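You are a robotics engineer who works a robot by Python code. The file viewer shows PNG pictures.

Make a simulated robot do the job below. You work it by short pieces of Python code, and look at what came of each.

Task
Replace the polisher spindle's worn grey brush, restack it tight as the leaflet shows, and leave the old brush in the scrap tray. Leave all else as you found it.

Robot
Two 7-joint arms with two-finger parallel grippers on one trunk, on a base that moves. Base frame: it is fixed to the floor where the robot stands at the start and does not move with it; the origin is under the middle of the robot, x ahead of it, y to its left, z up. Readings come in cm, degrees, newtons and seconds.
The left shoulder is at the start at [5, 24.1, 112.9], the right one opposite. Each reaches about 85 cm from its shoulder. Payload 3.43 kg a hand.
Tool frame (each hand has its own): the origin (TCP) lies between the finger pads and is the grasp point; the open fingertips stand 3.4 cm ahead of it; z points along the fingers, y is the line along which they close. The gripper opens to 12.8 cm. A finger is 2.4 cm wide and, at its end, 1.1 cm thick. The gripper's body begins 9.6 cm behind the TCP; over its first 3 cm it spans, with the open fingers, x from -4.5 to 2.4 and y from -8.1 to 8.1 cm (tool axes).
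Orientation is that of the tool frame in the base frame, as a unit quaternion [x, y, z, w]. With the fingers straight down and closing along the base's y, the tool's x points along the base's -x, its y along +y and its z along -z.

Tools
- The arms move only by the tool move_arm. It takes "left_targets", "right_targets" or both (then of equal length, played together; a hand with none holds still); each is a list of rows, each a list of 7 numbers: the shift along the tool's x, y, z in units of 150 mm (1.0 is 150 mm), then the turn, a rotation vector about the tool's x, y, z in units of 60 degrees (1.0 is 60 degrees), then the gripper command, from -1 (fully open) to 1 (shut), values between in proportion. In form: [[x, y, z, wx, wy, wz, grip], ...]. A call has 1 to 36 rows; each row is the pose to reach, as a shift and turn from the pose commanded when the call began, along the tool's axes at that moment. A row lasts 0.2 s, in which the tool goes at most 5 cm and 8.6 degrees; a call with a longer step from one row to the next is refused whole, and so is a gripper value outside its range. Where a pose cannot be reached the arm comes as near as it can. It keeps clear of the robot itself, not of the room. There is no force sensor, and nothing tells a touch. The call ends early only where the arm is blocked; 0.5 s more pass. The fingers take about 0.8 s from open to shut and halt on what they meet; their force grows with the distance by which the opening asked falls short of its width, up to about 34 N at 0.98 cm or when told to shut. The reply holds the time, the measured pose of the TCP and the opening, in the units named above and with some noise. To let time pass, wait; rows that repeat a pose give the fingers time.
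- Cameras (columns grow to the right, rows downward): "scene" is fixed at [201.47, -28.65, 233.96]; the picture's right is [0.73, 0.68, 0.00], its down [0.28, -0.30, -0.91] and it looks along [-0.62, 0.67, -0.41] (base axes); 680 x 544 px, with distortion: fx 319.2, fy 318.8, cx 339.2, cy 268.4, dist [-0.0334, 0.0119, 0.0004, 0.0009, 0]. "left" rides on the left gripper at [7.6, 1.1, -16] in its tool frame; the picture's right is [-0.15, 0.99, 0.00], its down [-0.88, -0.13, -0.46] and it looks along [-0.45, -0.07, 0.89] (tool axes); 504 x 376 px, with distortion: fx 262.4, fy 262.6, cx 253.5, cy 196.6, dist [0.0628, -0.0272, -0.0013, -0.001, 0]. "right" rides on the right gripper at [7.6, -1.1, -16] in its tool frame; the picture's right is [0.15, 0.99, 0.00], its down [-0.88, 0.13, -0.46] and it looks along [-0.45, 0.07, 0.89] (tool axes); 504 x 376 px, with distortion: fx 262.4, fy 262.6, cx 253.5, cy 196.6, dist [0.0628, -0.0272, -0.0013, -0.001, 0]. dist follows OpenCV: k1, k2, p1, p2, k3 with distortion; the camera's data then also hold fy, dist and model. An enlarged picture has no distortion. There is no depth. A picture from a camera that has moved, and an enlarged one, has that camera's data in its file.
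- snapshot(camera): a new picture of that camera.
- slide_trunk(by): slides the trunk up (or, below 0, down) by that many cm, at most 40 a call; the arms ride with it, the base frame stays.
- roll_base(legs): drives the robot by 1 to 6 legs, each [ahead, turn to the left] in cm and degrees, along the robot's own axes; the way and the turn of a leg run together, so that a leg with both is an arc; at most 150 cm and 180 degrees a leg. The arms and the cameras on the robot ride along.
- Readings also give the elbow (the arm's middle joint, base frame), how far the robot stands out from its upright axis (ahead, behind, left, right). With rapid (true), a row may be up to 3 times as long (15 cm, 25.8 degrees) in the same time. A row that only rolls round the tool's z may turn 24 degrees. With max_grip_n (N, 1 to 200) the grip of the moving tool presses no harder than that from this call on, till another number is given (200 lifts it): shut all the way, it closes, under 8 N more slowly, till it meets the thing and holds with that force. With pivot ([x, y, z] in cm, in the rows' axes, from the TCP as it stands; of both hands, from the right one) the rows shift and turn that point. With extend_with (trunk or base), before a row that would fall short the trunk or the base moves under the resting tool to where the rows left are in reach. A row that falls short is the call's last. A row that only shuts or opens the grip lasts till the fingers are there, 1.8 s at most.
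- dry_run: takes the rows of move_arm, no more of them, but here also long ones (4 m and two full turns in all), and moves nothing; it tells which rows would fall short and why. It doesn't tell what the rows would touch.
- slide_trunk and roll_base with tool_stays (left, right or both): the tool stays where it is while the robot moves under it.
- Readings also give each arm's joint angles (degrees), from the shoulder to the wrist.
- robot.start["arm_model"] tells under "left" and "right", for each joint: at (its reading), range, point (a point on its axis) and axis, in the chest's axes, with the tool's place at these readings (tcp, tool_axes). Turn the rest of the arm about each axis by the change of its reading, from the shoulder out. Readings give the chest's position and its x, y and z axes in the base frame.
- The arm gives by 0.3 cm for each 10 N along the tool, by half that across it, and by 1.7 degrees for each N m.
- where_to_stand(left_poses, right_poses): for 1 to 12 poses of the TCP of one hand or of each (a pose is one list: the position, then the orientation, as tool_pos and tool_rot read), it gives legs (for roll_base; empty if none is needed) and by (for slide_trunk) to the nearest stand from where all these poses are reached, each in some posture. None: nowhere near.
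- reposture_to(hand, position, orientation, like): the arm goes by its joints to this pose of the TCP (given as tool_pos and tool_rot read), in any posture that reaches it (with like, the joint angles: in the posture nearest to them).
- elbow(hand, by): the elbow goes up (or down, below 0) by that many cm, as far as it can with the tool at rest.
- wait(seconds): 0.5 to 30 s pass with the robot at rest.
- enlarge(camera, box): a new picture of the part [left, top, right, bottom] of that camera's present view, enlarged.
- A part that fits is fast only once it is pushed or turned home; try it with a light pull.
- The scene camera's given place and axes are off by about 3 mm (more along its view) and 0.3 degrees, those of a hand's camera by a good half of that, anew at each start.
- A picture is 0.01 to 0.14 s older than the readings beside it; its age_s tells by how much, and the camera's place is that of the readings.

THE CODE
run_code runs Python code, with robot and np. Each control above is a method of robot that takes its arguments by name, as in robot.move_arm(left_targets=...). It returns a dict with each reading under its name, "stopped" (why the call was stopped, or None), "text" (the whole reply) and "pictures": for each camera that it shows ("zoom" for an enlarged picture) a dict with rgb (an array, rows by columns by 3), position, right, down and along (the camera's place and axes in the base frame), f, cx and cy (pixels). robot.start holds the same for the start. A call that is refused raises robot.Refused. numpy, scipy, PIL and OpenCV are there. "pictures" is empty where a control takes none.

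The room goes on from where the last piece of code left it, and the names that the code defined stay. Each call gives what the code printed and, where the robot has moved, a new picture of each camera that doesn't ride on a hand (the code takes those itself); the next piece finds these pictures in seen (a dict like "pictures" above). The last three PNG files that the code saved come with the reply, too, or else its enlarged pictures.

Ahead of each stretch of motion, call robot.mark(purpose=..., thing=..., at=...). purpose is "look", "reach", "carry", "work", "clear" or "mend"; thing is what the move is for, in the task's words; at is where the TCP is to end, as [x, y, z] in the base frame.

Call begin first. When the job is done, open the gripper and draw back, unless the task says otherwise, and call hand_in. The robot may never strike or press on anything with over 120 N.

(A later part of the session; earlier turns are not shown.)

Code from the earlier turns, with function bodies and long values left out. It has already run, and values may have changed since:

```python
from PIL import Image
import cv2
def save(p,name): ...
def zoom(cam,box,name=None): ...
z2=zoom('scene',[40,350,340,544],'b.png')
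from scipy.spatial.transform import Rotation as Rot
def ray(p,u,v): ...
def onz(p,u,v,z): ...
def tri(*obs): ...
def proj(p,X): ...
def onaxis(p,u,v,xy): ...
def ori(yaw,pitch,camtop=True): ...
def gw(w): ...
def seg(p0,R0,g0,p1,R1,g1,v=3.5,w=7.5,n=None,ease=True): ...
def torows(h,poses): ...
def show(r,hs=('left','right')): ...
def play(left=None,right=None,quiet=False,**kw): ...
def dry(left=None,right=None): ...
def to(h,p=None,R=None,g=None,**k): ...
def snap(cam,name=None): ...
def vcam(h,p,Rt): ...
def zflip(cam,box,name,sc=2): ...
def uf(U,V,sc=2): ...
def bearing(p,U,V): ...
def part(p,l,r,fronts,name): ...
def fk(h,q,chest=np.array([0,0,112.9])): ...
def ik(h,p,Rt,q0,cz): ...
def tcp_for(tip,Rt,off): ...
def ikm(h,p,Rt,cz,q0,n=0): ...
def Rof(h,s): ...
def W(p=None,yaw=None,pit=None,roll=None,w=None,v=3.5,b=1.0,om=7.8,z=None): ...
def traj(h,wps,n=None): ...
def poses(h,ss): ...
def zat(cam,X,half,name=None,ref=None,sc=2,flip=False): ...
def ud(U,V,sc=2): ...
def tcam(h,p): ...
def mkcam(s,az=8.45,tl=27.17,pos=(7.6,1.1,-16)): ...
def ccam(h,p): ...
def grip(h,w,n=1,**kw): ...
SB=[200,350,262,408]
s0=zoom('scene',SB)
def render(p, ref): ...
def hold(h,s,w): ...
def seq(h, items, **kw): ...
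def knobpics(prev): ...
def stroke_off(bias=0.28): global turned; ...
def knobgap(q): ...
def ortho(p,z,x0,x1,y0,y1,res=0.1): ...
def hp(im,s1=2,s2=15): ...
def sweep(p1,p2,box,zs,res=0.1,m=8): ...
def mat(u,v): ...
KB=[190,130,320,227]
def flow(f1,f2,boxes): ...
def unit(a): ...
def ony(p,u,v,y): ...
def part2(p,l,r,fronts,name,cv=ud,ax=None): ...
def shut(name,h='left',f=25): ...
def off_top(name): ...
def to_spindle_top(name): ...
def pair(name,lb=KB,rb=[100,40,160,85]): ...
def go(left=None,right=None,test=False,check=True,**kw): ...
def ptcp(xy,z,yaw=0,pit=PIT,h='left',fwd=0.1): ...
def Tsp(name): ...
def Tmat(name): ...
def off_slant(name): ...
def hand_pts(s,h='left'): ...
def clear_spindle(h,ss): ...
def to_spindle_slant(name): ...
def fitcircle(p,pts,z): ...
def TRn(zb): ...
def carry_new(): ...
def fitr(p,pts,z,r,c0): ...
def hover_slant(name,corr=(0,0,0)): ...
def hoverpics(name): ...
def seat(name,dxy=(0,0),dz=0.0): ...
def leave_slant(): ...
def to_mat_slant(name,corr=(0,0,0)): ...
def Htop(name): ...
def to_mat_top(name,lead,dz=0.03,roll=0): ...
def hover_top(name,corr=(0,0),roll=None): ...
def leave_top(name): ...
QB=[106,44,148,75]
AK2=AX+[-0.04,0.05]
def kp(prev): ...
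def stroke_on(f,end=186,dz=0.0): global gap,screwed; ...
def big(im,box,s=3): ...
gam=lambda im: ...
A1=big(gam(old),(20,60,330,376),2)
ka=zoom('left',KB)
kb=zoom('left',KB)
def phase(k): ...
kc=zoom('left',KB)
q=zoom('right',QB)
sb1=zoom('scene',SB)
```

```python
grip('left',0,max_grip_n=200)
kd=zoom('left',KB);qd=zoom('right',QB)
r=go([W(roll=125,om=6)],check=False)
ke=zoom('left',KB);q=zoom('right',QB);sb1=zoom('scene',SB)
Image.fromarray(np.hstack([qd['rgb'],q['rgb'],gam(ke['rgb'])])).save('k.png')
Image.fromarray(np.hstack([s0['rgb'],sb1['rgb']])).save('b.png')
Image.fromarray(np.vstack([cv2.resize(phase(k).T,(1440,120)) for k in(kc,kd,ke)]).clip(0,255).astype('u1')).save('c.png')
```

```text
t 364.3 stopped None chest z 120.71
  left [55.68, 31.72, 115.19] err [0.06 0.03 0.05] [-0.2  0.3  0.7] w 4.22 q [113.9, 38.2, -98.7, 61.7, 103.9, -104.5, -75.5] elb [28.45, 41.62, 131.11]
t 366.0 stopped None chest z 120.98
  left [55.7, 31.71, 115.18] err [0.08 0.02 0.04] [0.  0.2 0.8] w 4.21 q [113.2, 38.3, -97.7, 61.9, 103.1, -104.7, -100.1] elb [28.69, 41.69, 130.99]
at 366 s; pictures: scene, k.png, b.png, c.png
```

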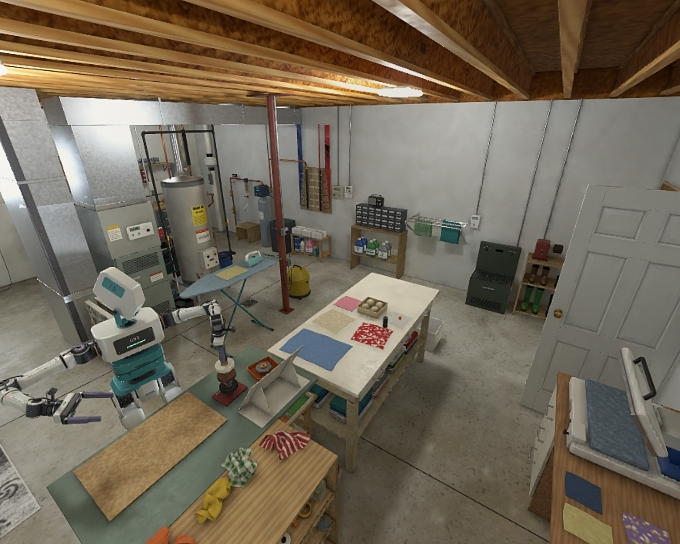

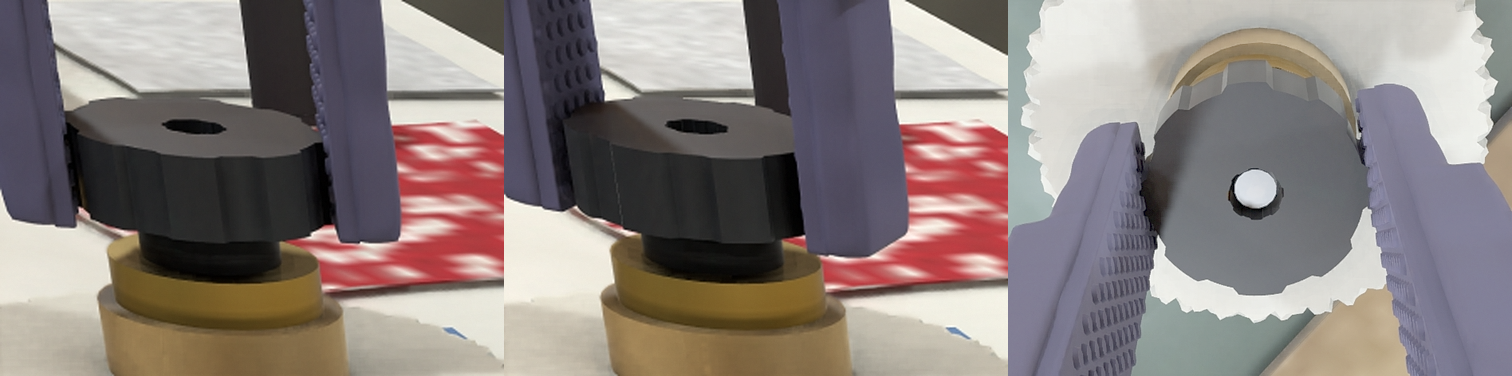

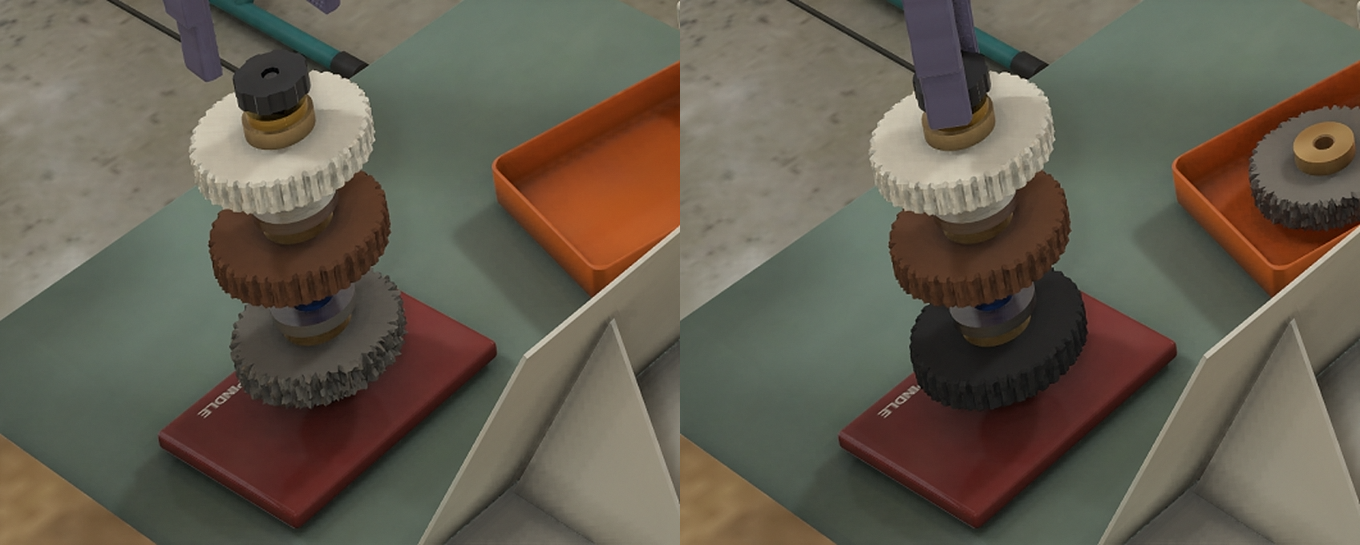

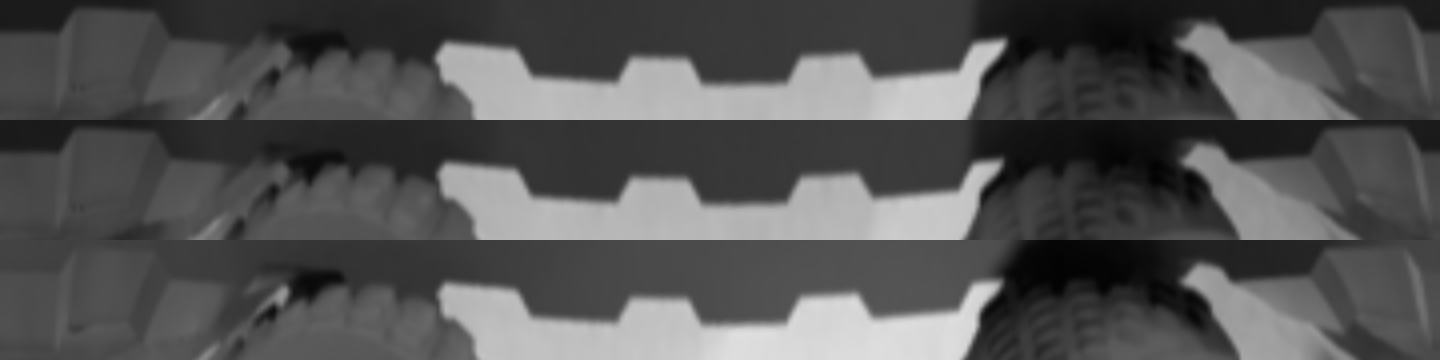

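```python
def lag(q,roll):
    Rt=fk('left',q)[1];return round(float(np.degrees((Rt*(ori(0,90,False)*Rot.from_rotvec([0,0,np.radians(roll)])).inv()).as_rotvec()[2])),2)
print(lag([112.9,38.2,-96.2,61.7,102.2,-105.8,-161.9],186),lag([115.5,38.2,-102.0,62.4,105.9,-102.7,-26.1],50),lag([113.9,38.2,-98.7,61.7,103.9,-104.5,-75.4],100),lag([113.2,38.3,-97.7,61.9,103.1,-104.7,-100.1],125),'loosening',lag([108.0,38.4,-88.1,61.9,96.7,-108.3,-151.2],176),lag([109.3,38.5,-90.3,61.9,98.2,-107.5,-131.5],156))
r=go([W(roll=145,om=6)],check=False);print(lag(r['left_joint angles'],145))
kf=zoom('left',KB);q=zoom('right',QB);sb1=zoom('scene',SB)
Image.fromarray(np.hstack([qd['rgb'],q['rgb'],gam(kf['rgb'])])).save('k.png')
Image.fromarray(np.hstack([s0['rgb'],sb1['rgb']])).save('b.png')
Image.fromarray(np.vstack([cv2.resize(phase(k).T,(1440,120)) for k in(ke,kf)]).clip(0,255).astype('u1')).save('c.png')
```

```text
-0.09 0.01 0.75 0.84 loosening -0.03 -0.14
t 367.7 stopped None chest z 120.98
  left [55.72, 31.69, 115.17] err [0.1  0.   0.03] [-0.  0.  1.] w 4.21 q [112.1, 38.5, -95.4, 62.2, 101.5, -105.5, -119.6] elb [28.81, 41.84, 130.54]
0.96
at 368 s; pictures: scene, k.png, b.png, c.png
```

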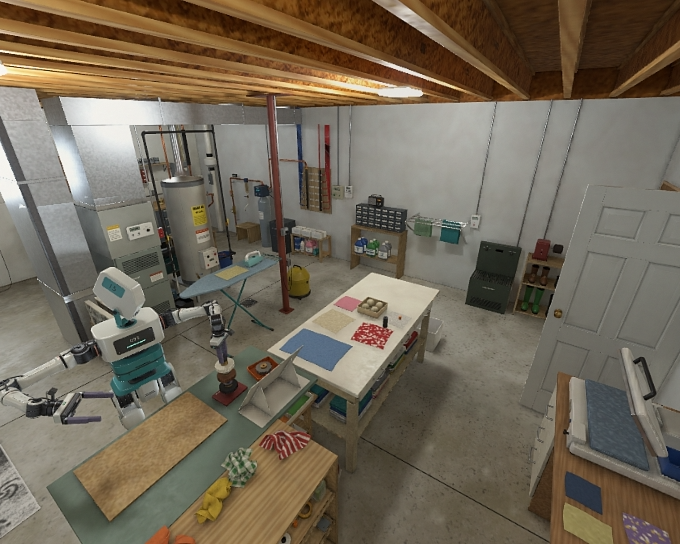

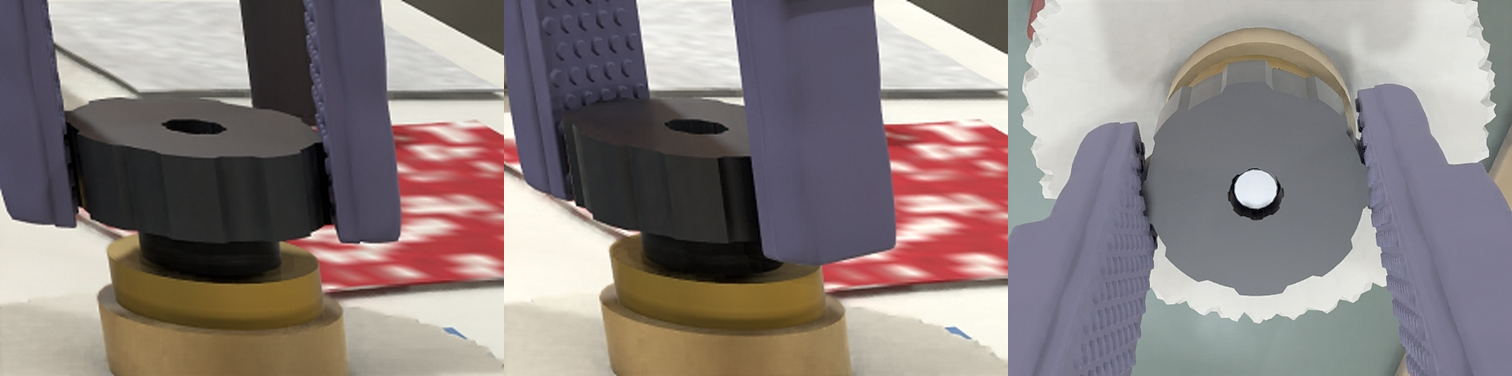

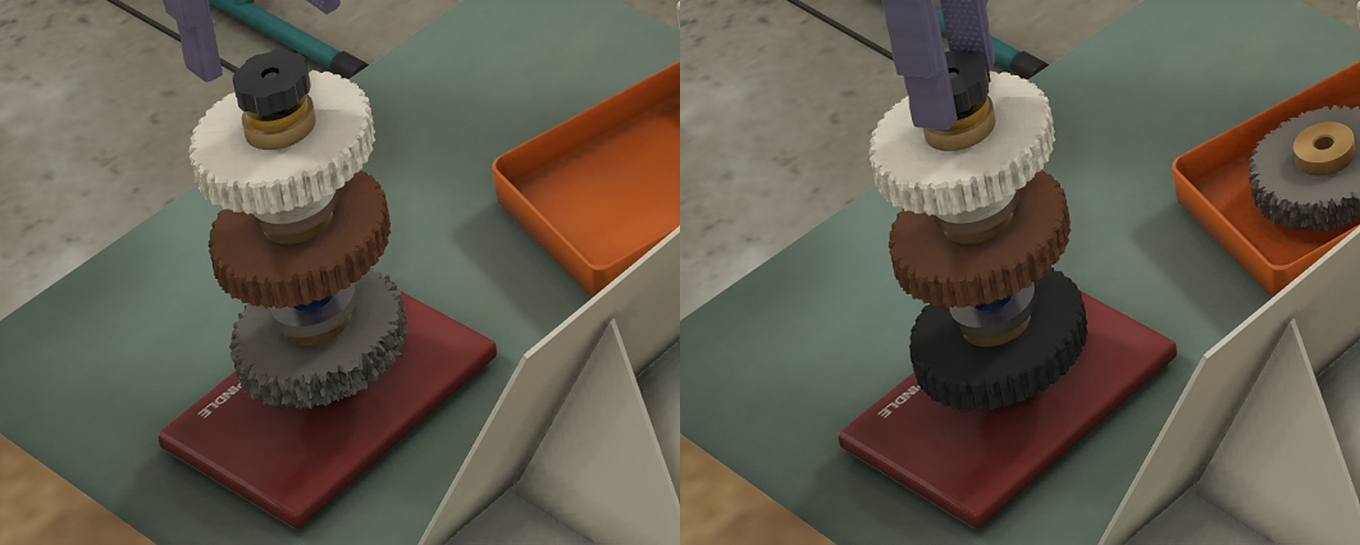

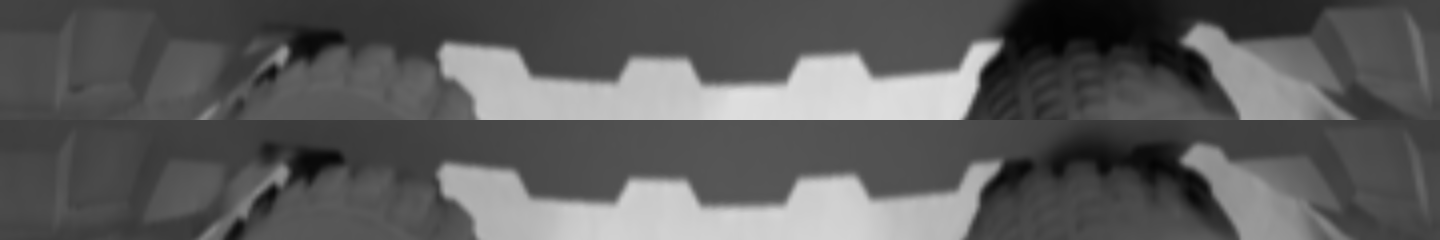

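```python
r=go([W(roll=182,om=7)],check=False);print(lag(r['left_joint angles'],182))
kg=zoom('left',KB);q=zoom('right',QB);sb1=zoom('scene',SB)
Image.fromarray(np.hstack([qd['rgb'],q['rgb'],gam(kg['rgb'])])).save('k.png')
Image.fromarray(np.hstack([s0['rgb'],sb1['rgb']])).save('b.png')
Image.fromarray(np.vstack([cv2.resize(phase(k).T,(1440,120)) for k in(kf,kg)]).clip(0,255).astype('u1')).save('c.png')
```

```text
t 369.4 stopped None chest z 120.96
  left [55.83, 31.72, 115.13] err [ 0.21  0.03 -0.01] [-0.  -0.1  0.4] w 4.21 q [111.1, 38.8, -93.5, 62.8, 100.3, -106.1, -156.7] elb [28.74, 42.01, 129.88]
0.35
at 369 s; pictures: scene, k.png, b.png, c.png
```

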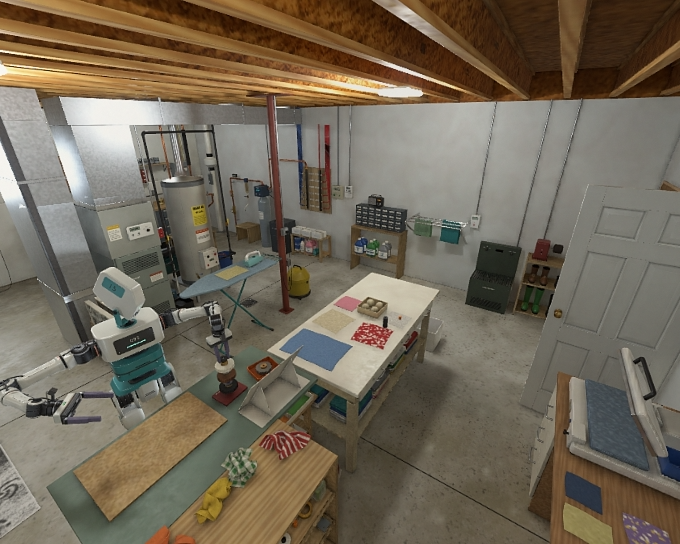

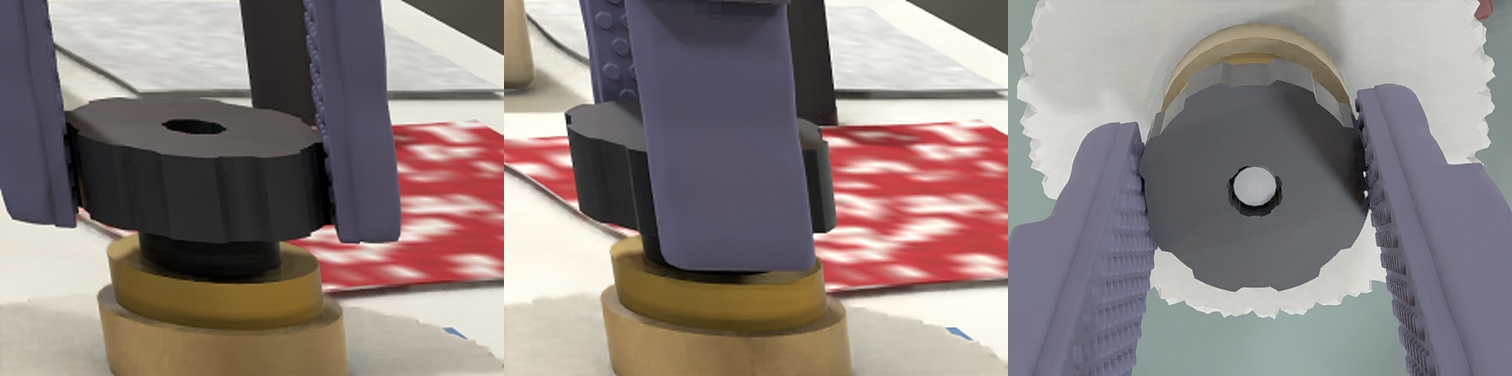

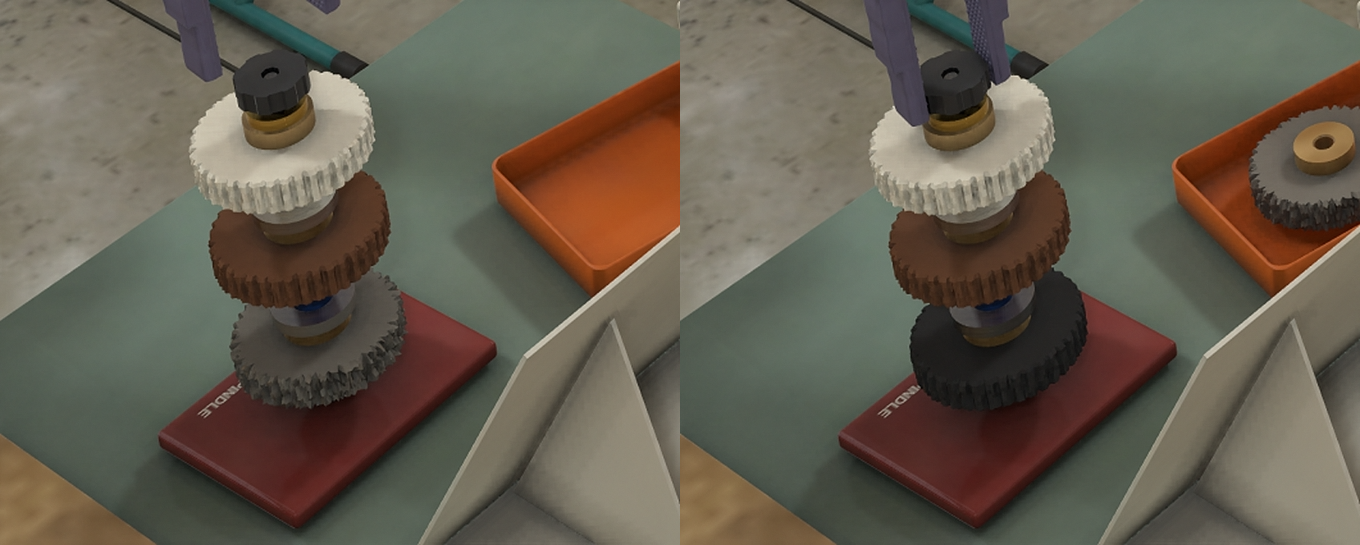

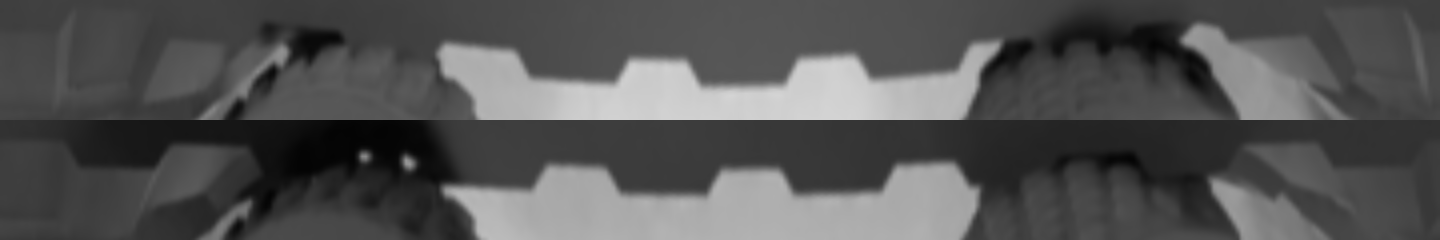

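```python
r=go([W(roll=191,om=4)],check=False);print(lag(r['left_joint angles'],191))
kh=zoom('left',KB);q1_=zoom('right',QB)
r=go([W(z=115.45,v=0.3)],check=False)
q2_=zoom('right',QB)
Image.fromarray(np.hstack([q['rgb'],q1_['rgb'],q2_['rgb']])).save('k.png')
Image.fromarray(np.vstack([cv2.resize(phase(k).T,(1440,120)) for k in(kg,kh)]).clip(0,255).astype('u1')).save('c.png')
```

```text
t 370.5 stopped None chest z 120.84
  left [55.69, 31.72, 115.08] err [ 0.07  0.03 -0.06] [-0.   0.   1.6] w 4.18 q [111.8, 38.4, -94.8, 61.9, 101.1, -105.8, -165.1] elb [28.94, 41.86, 130.12]
1.58
t 371.1 stopped None chest z 120.84
  left [55.69, 31.72, 115.08] err [ 0.07  0.03 -0.37] [0.1 0.1 1.1] w 4.17 q [111.8, 38.4, -94.7, 62.0, 101.1, -105.9, -165.5] elb [28.94, 41.86, 130.12]
at 371 s; pictures: scene, k.png, c.png
```

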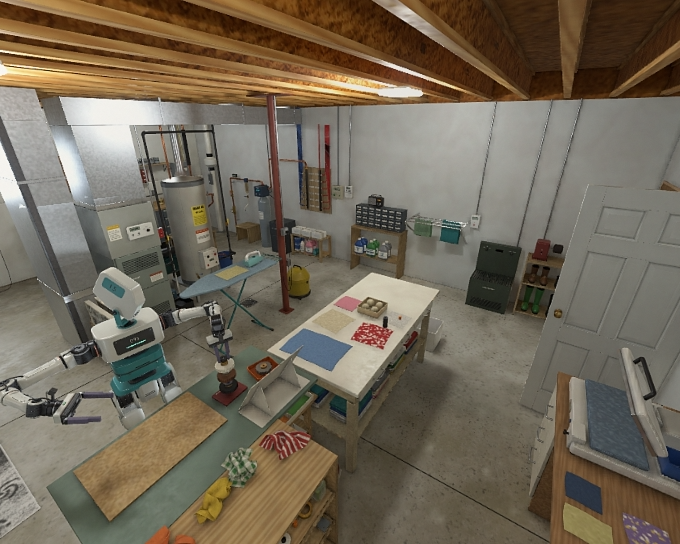

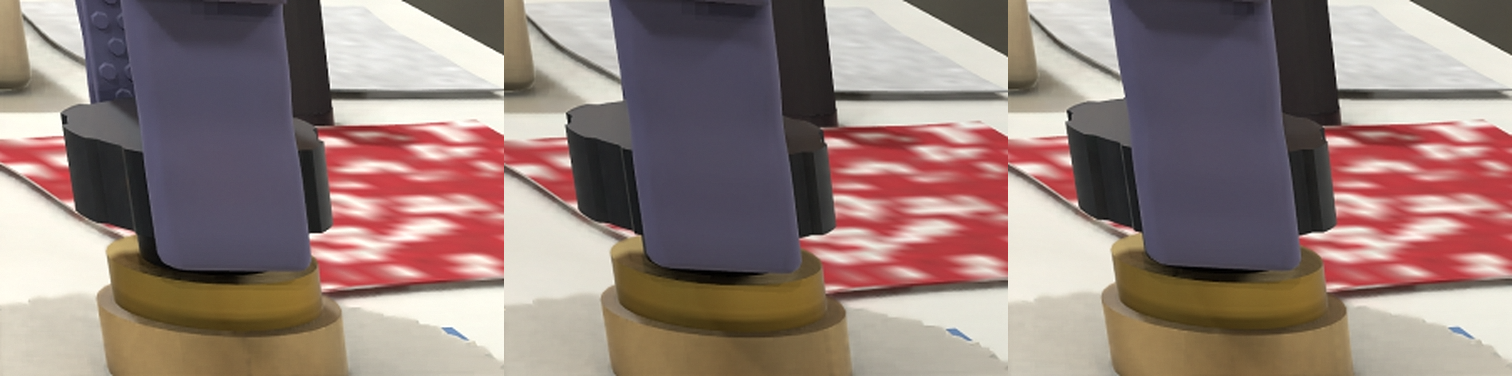

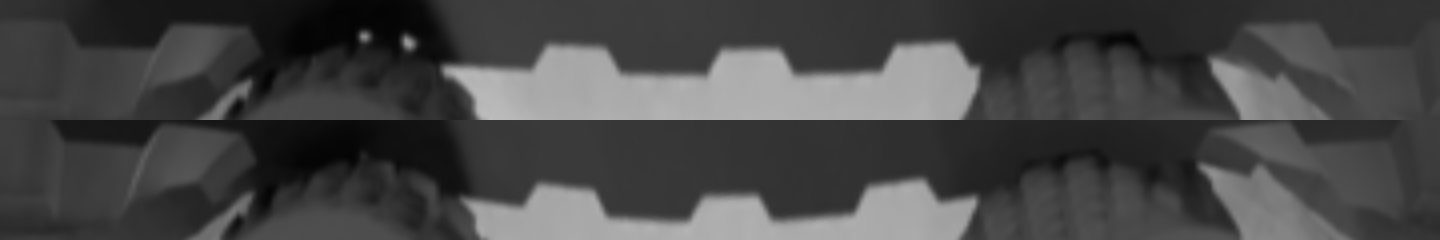

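```python
robot.mark(purpose='clear',thing='spindle knob',at=[39,40,122])
grip('left',6.5,quiet=True)
go([W(z=120,w=9,v=2.2,b=0.9),W([39,40,122],roll=150,w=12.8)],check=False)
fin=zoom('right',[90,45,200,160]);Image.fromarray(fin['rgb']).resize((1008,752),Image.LANCZOS).save('a.png')
sb1=zoom('scene',SB);Image.fromarray(np.hstack([s0['rgb'],sb1['rgb']])).save('b.png')
zf=zoom('scene',[40,350,340,544]);Image.fromarray(np.hstack([z2['rgb'],zf['rgb']])).save('c.png')
```

```text
t 374.2 stopped None chest z 120.98
  left [38.91, 40.12, 122.1] err [-0.09  0.12  0.1 ] [-0.2 -0.4  0.2] w 12.57 q [143.3, 65.1, -112.7, 92.9, 113.4, -114.6, -121.2] elb [14.26, 51.24, 132.17]
at 374 s; pictures: scene, a.png, b.png, c.png
```

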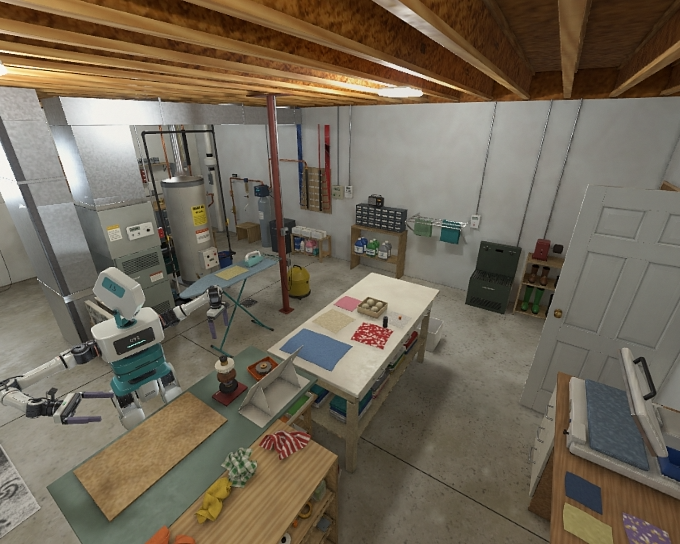

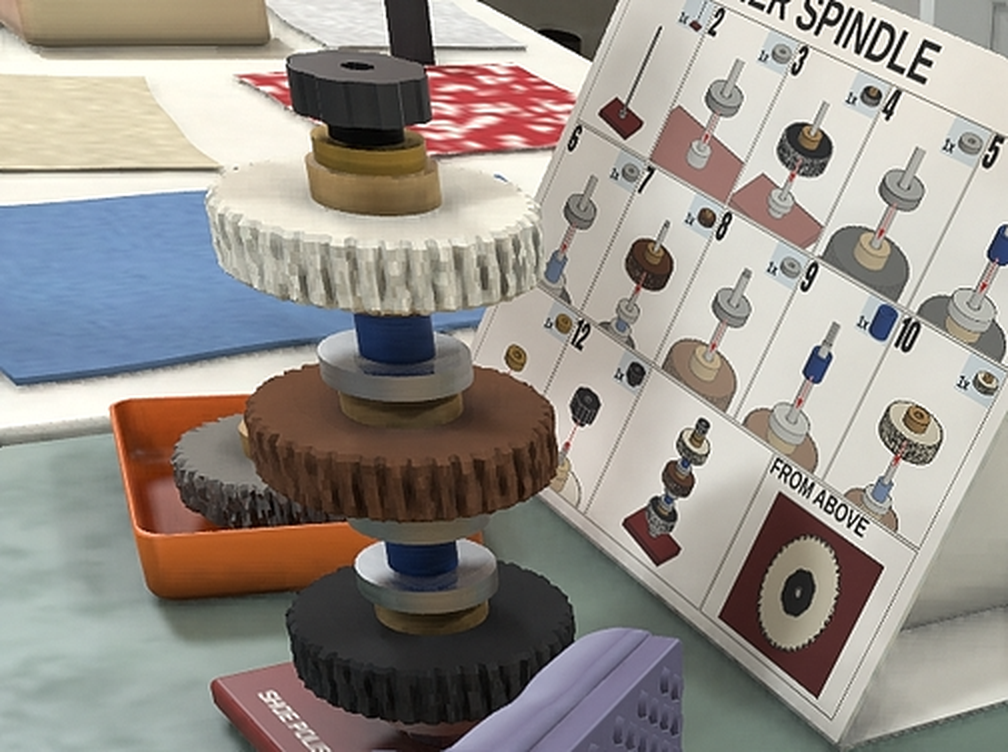

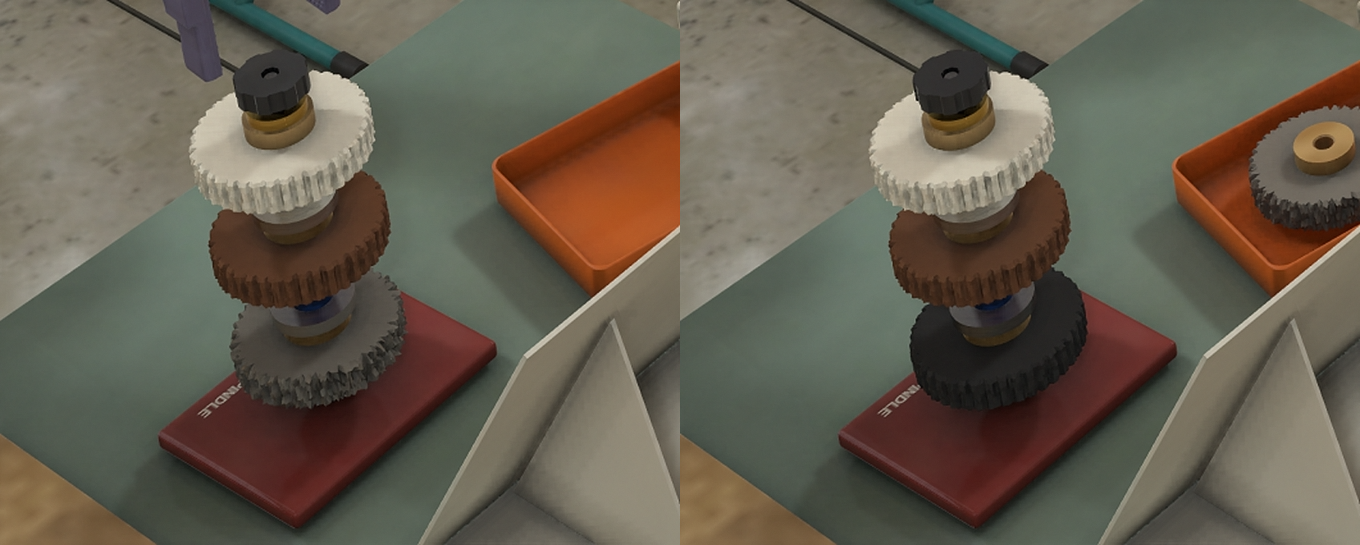

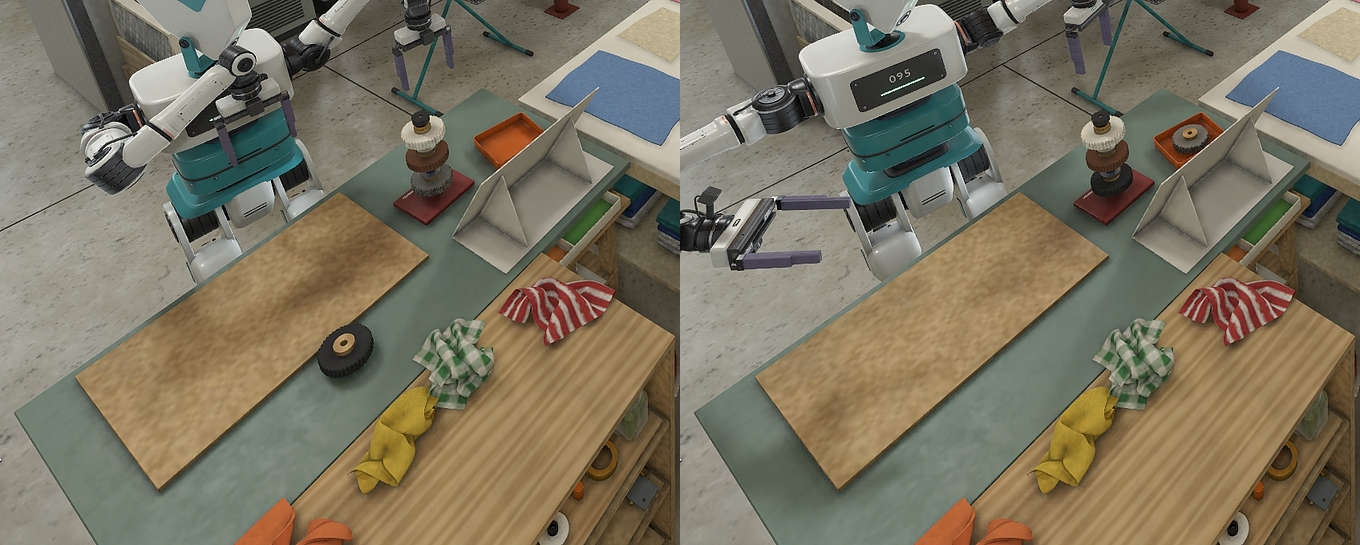

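Request:
hand_in()

```text
Handed in.
```

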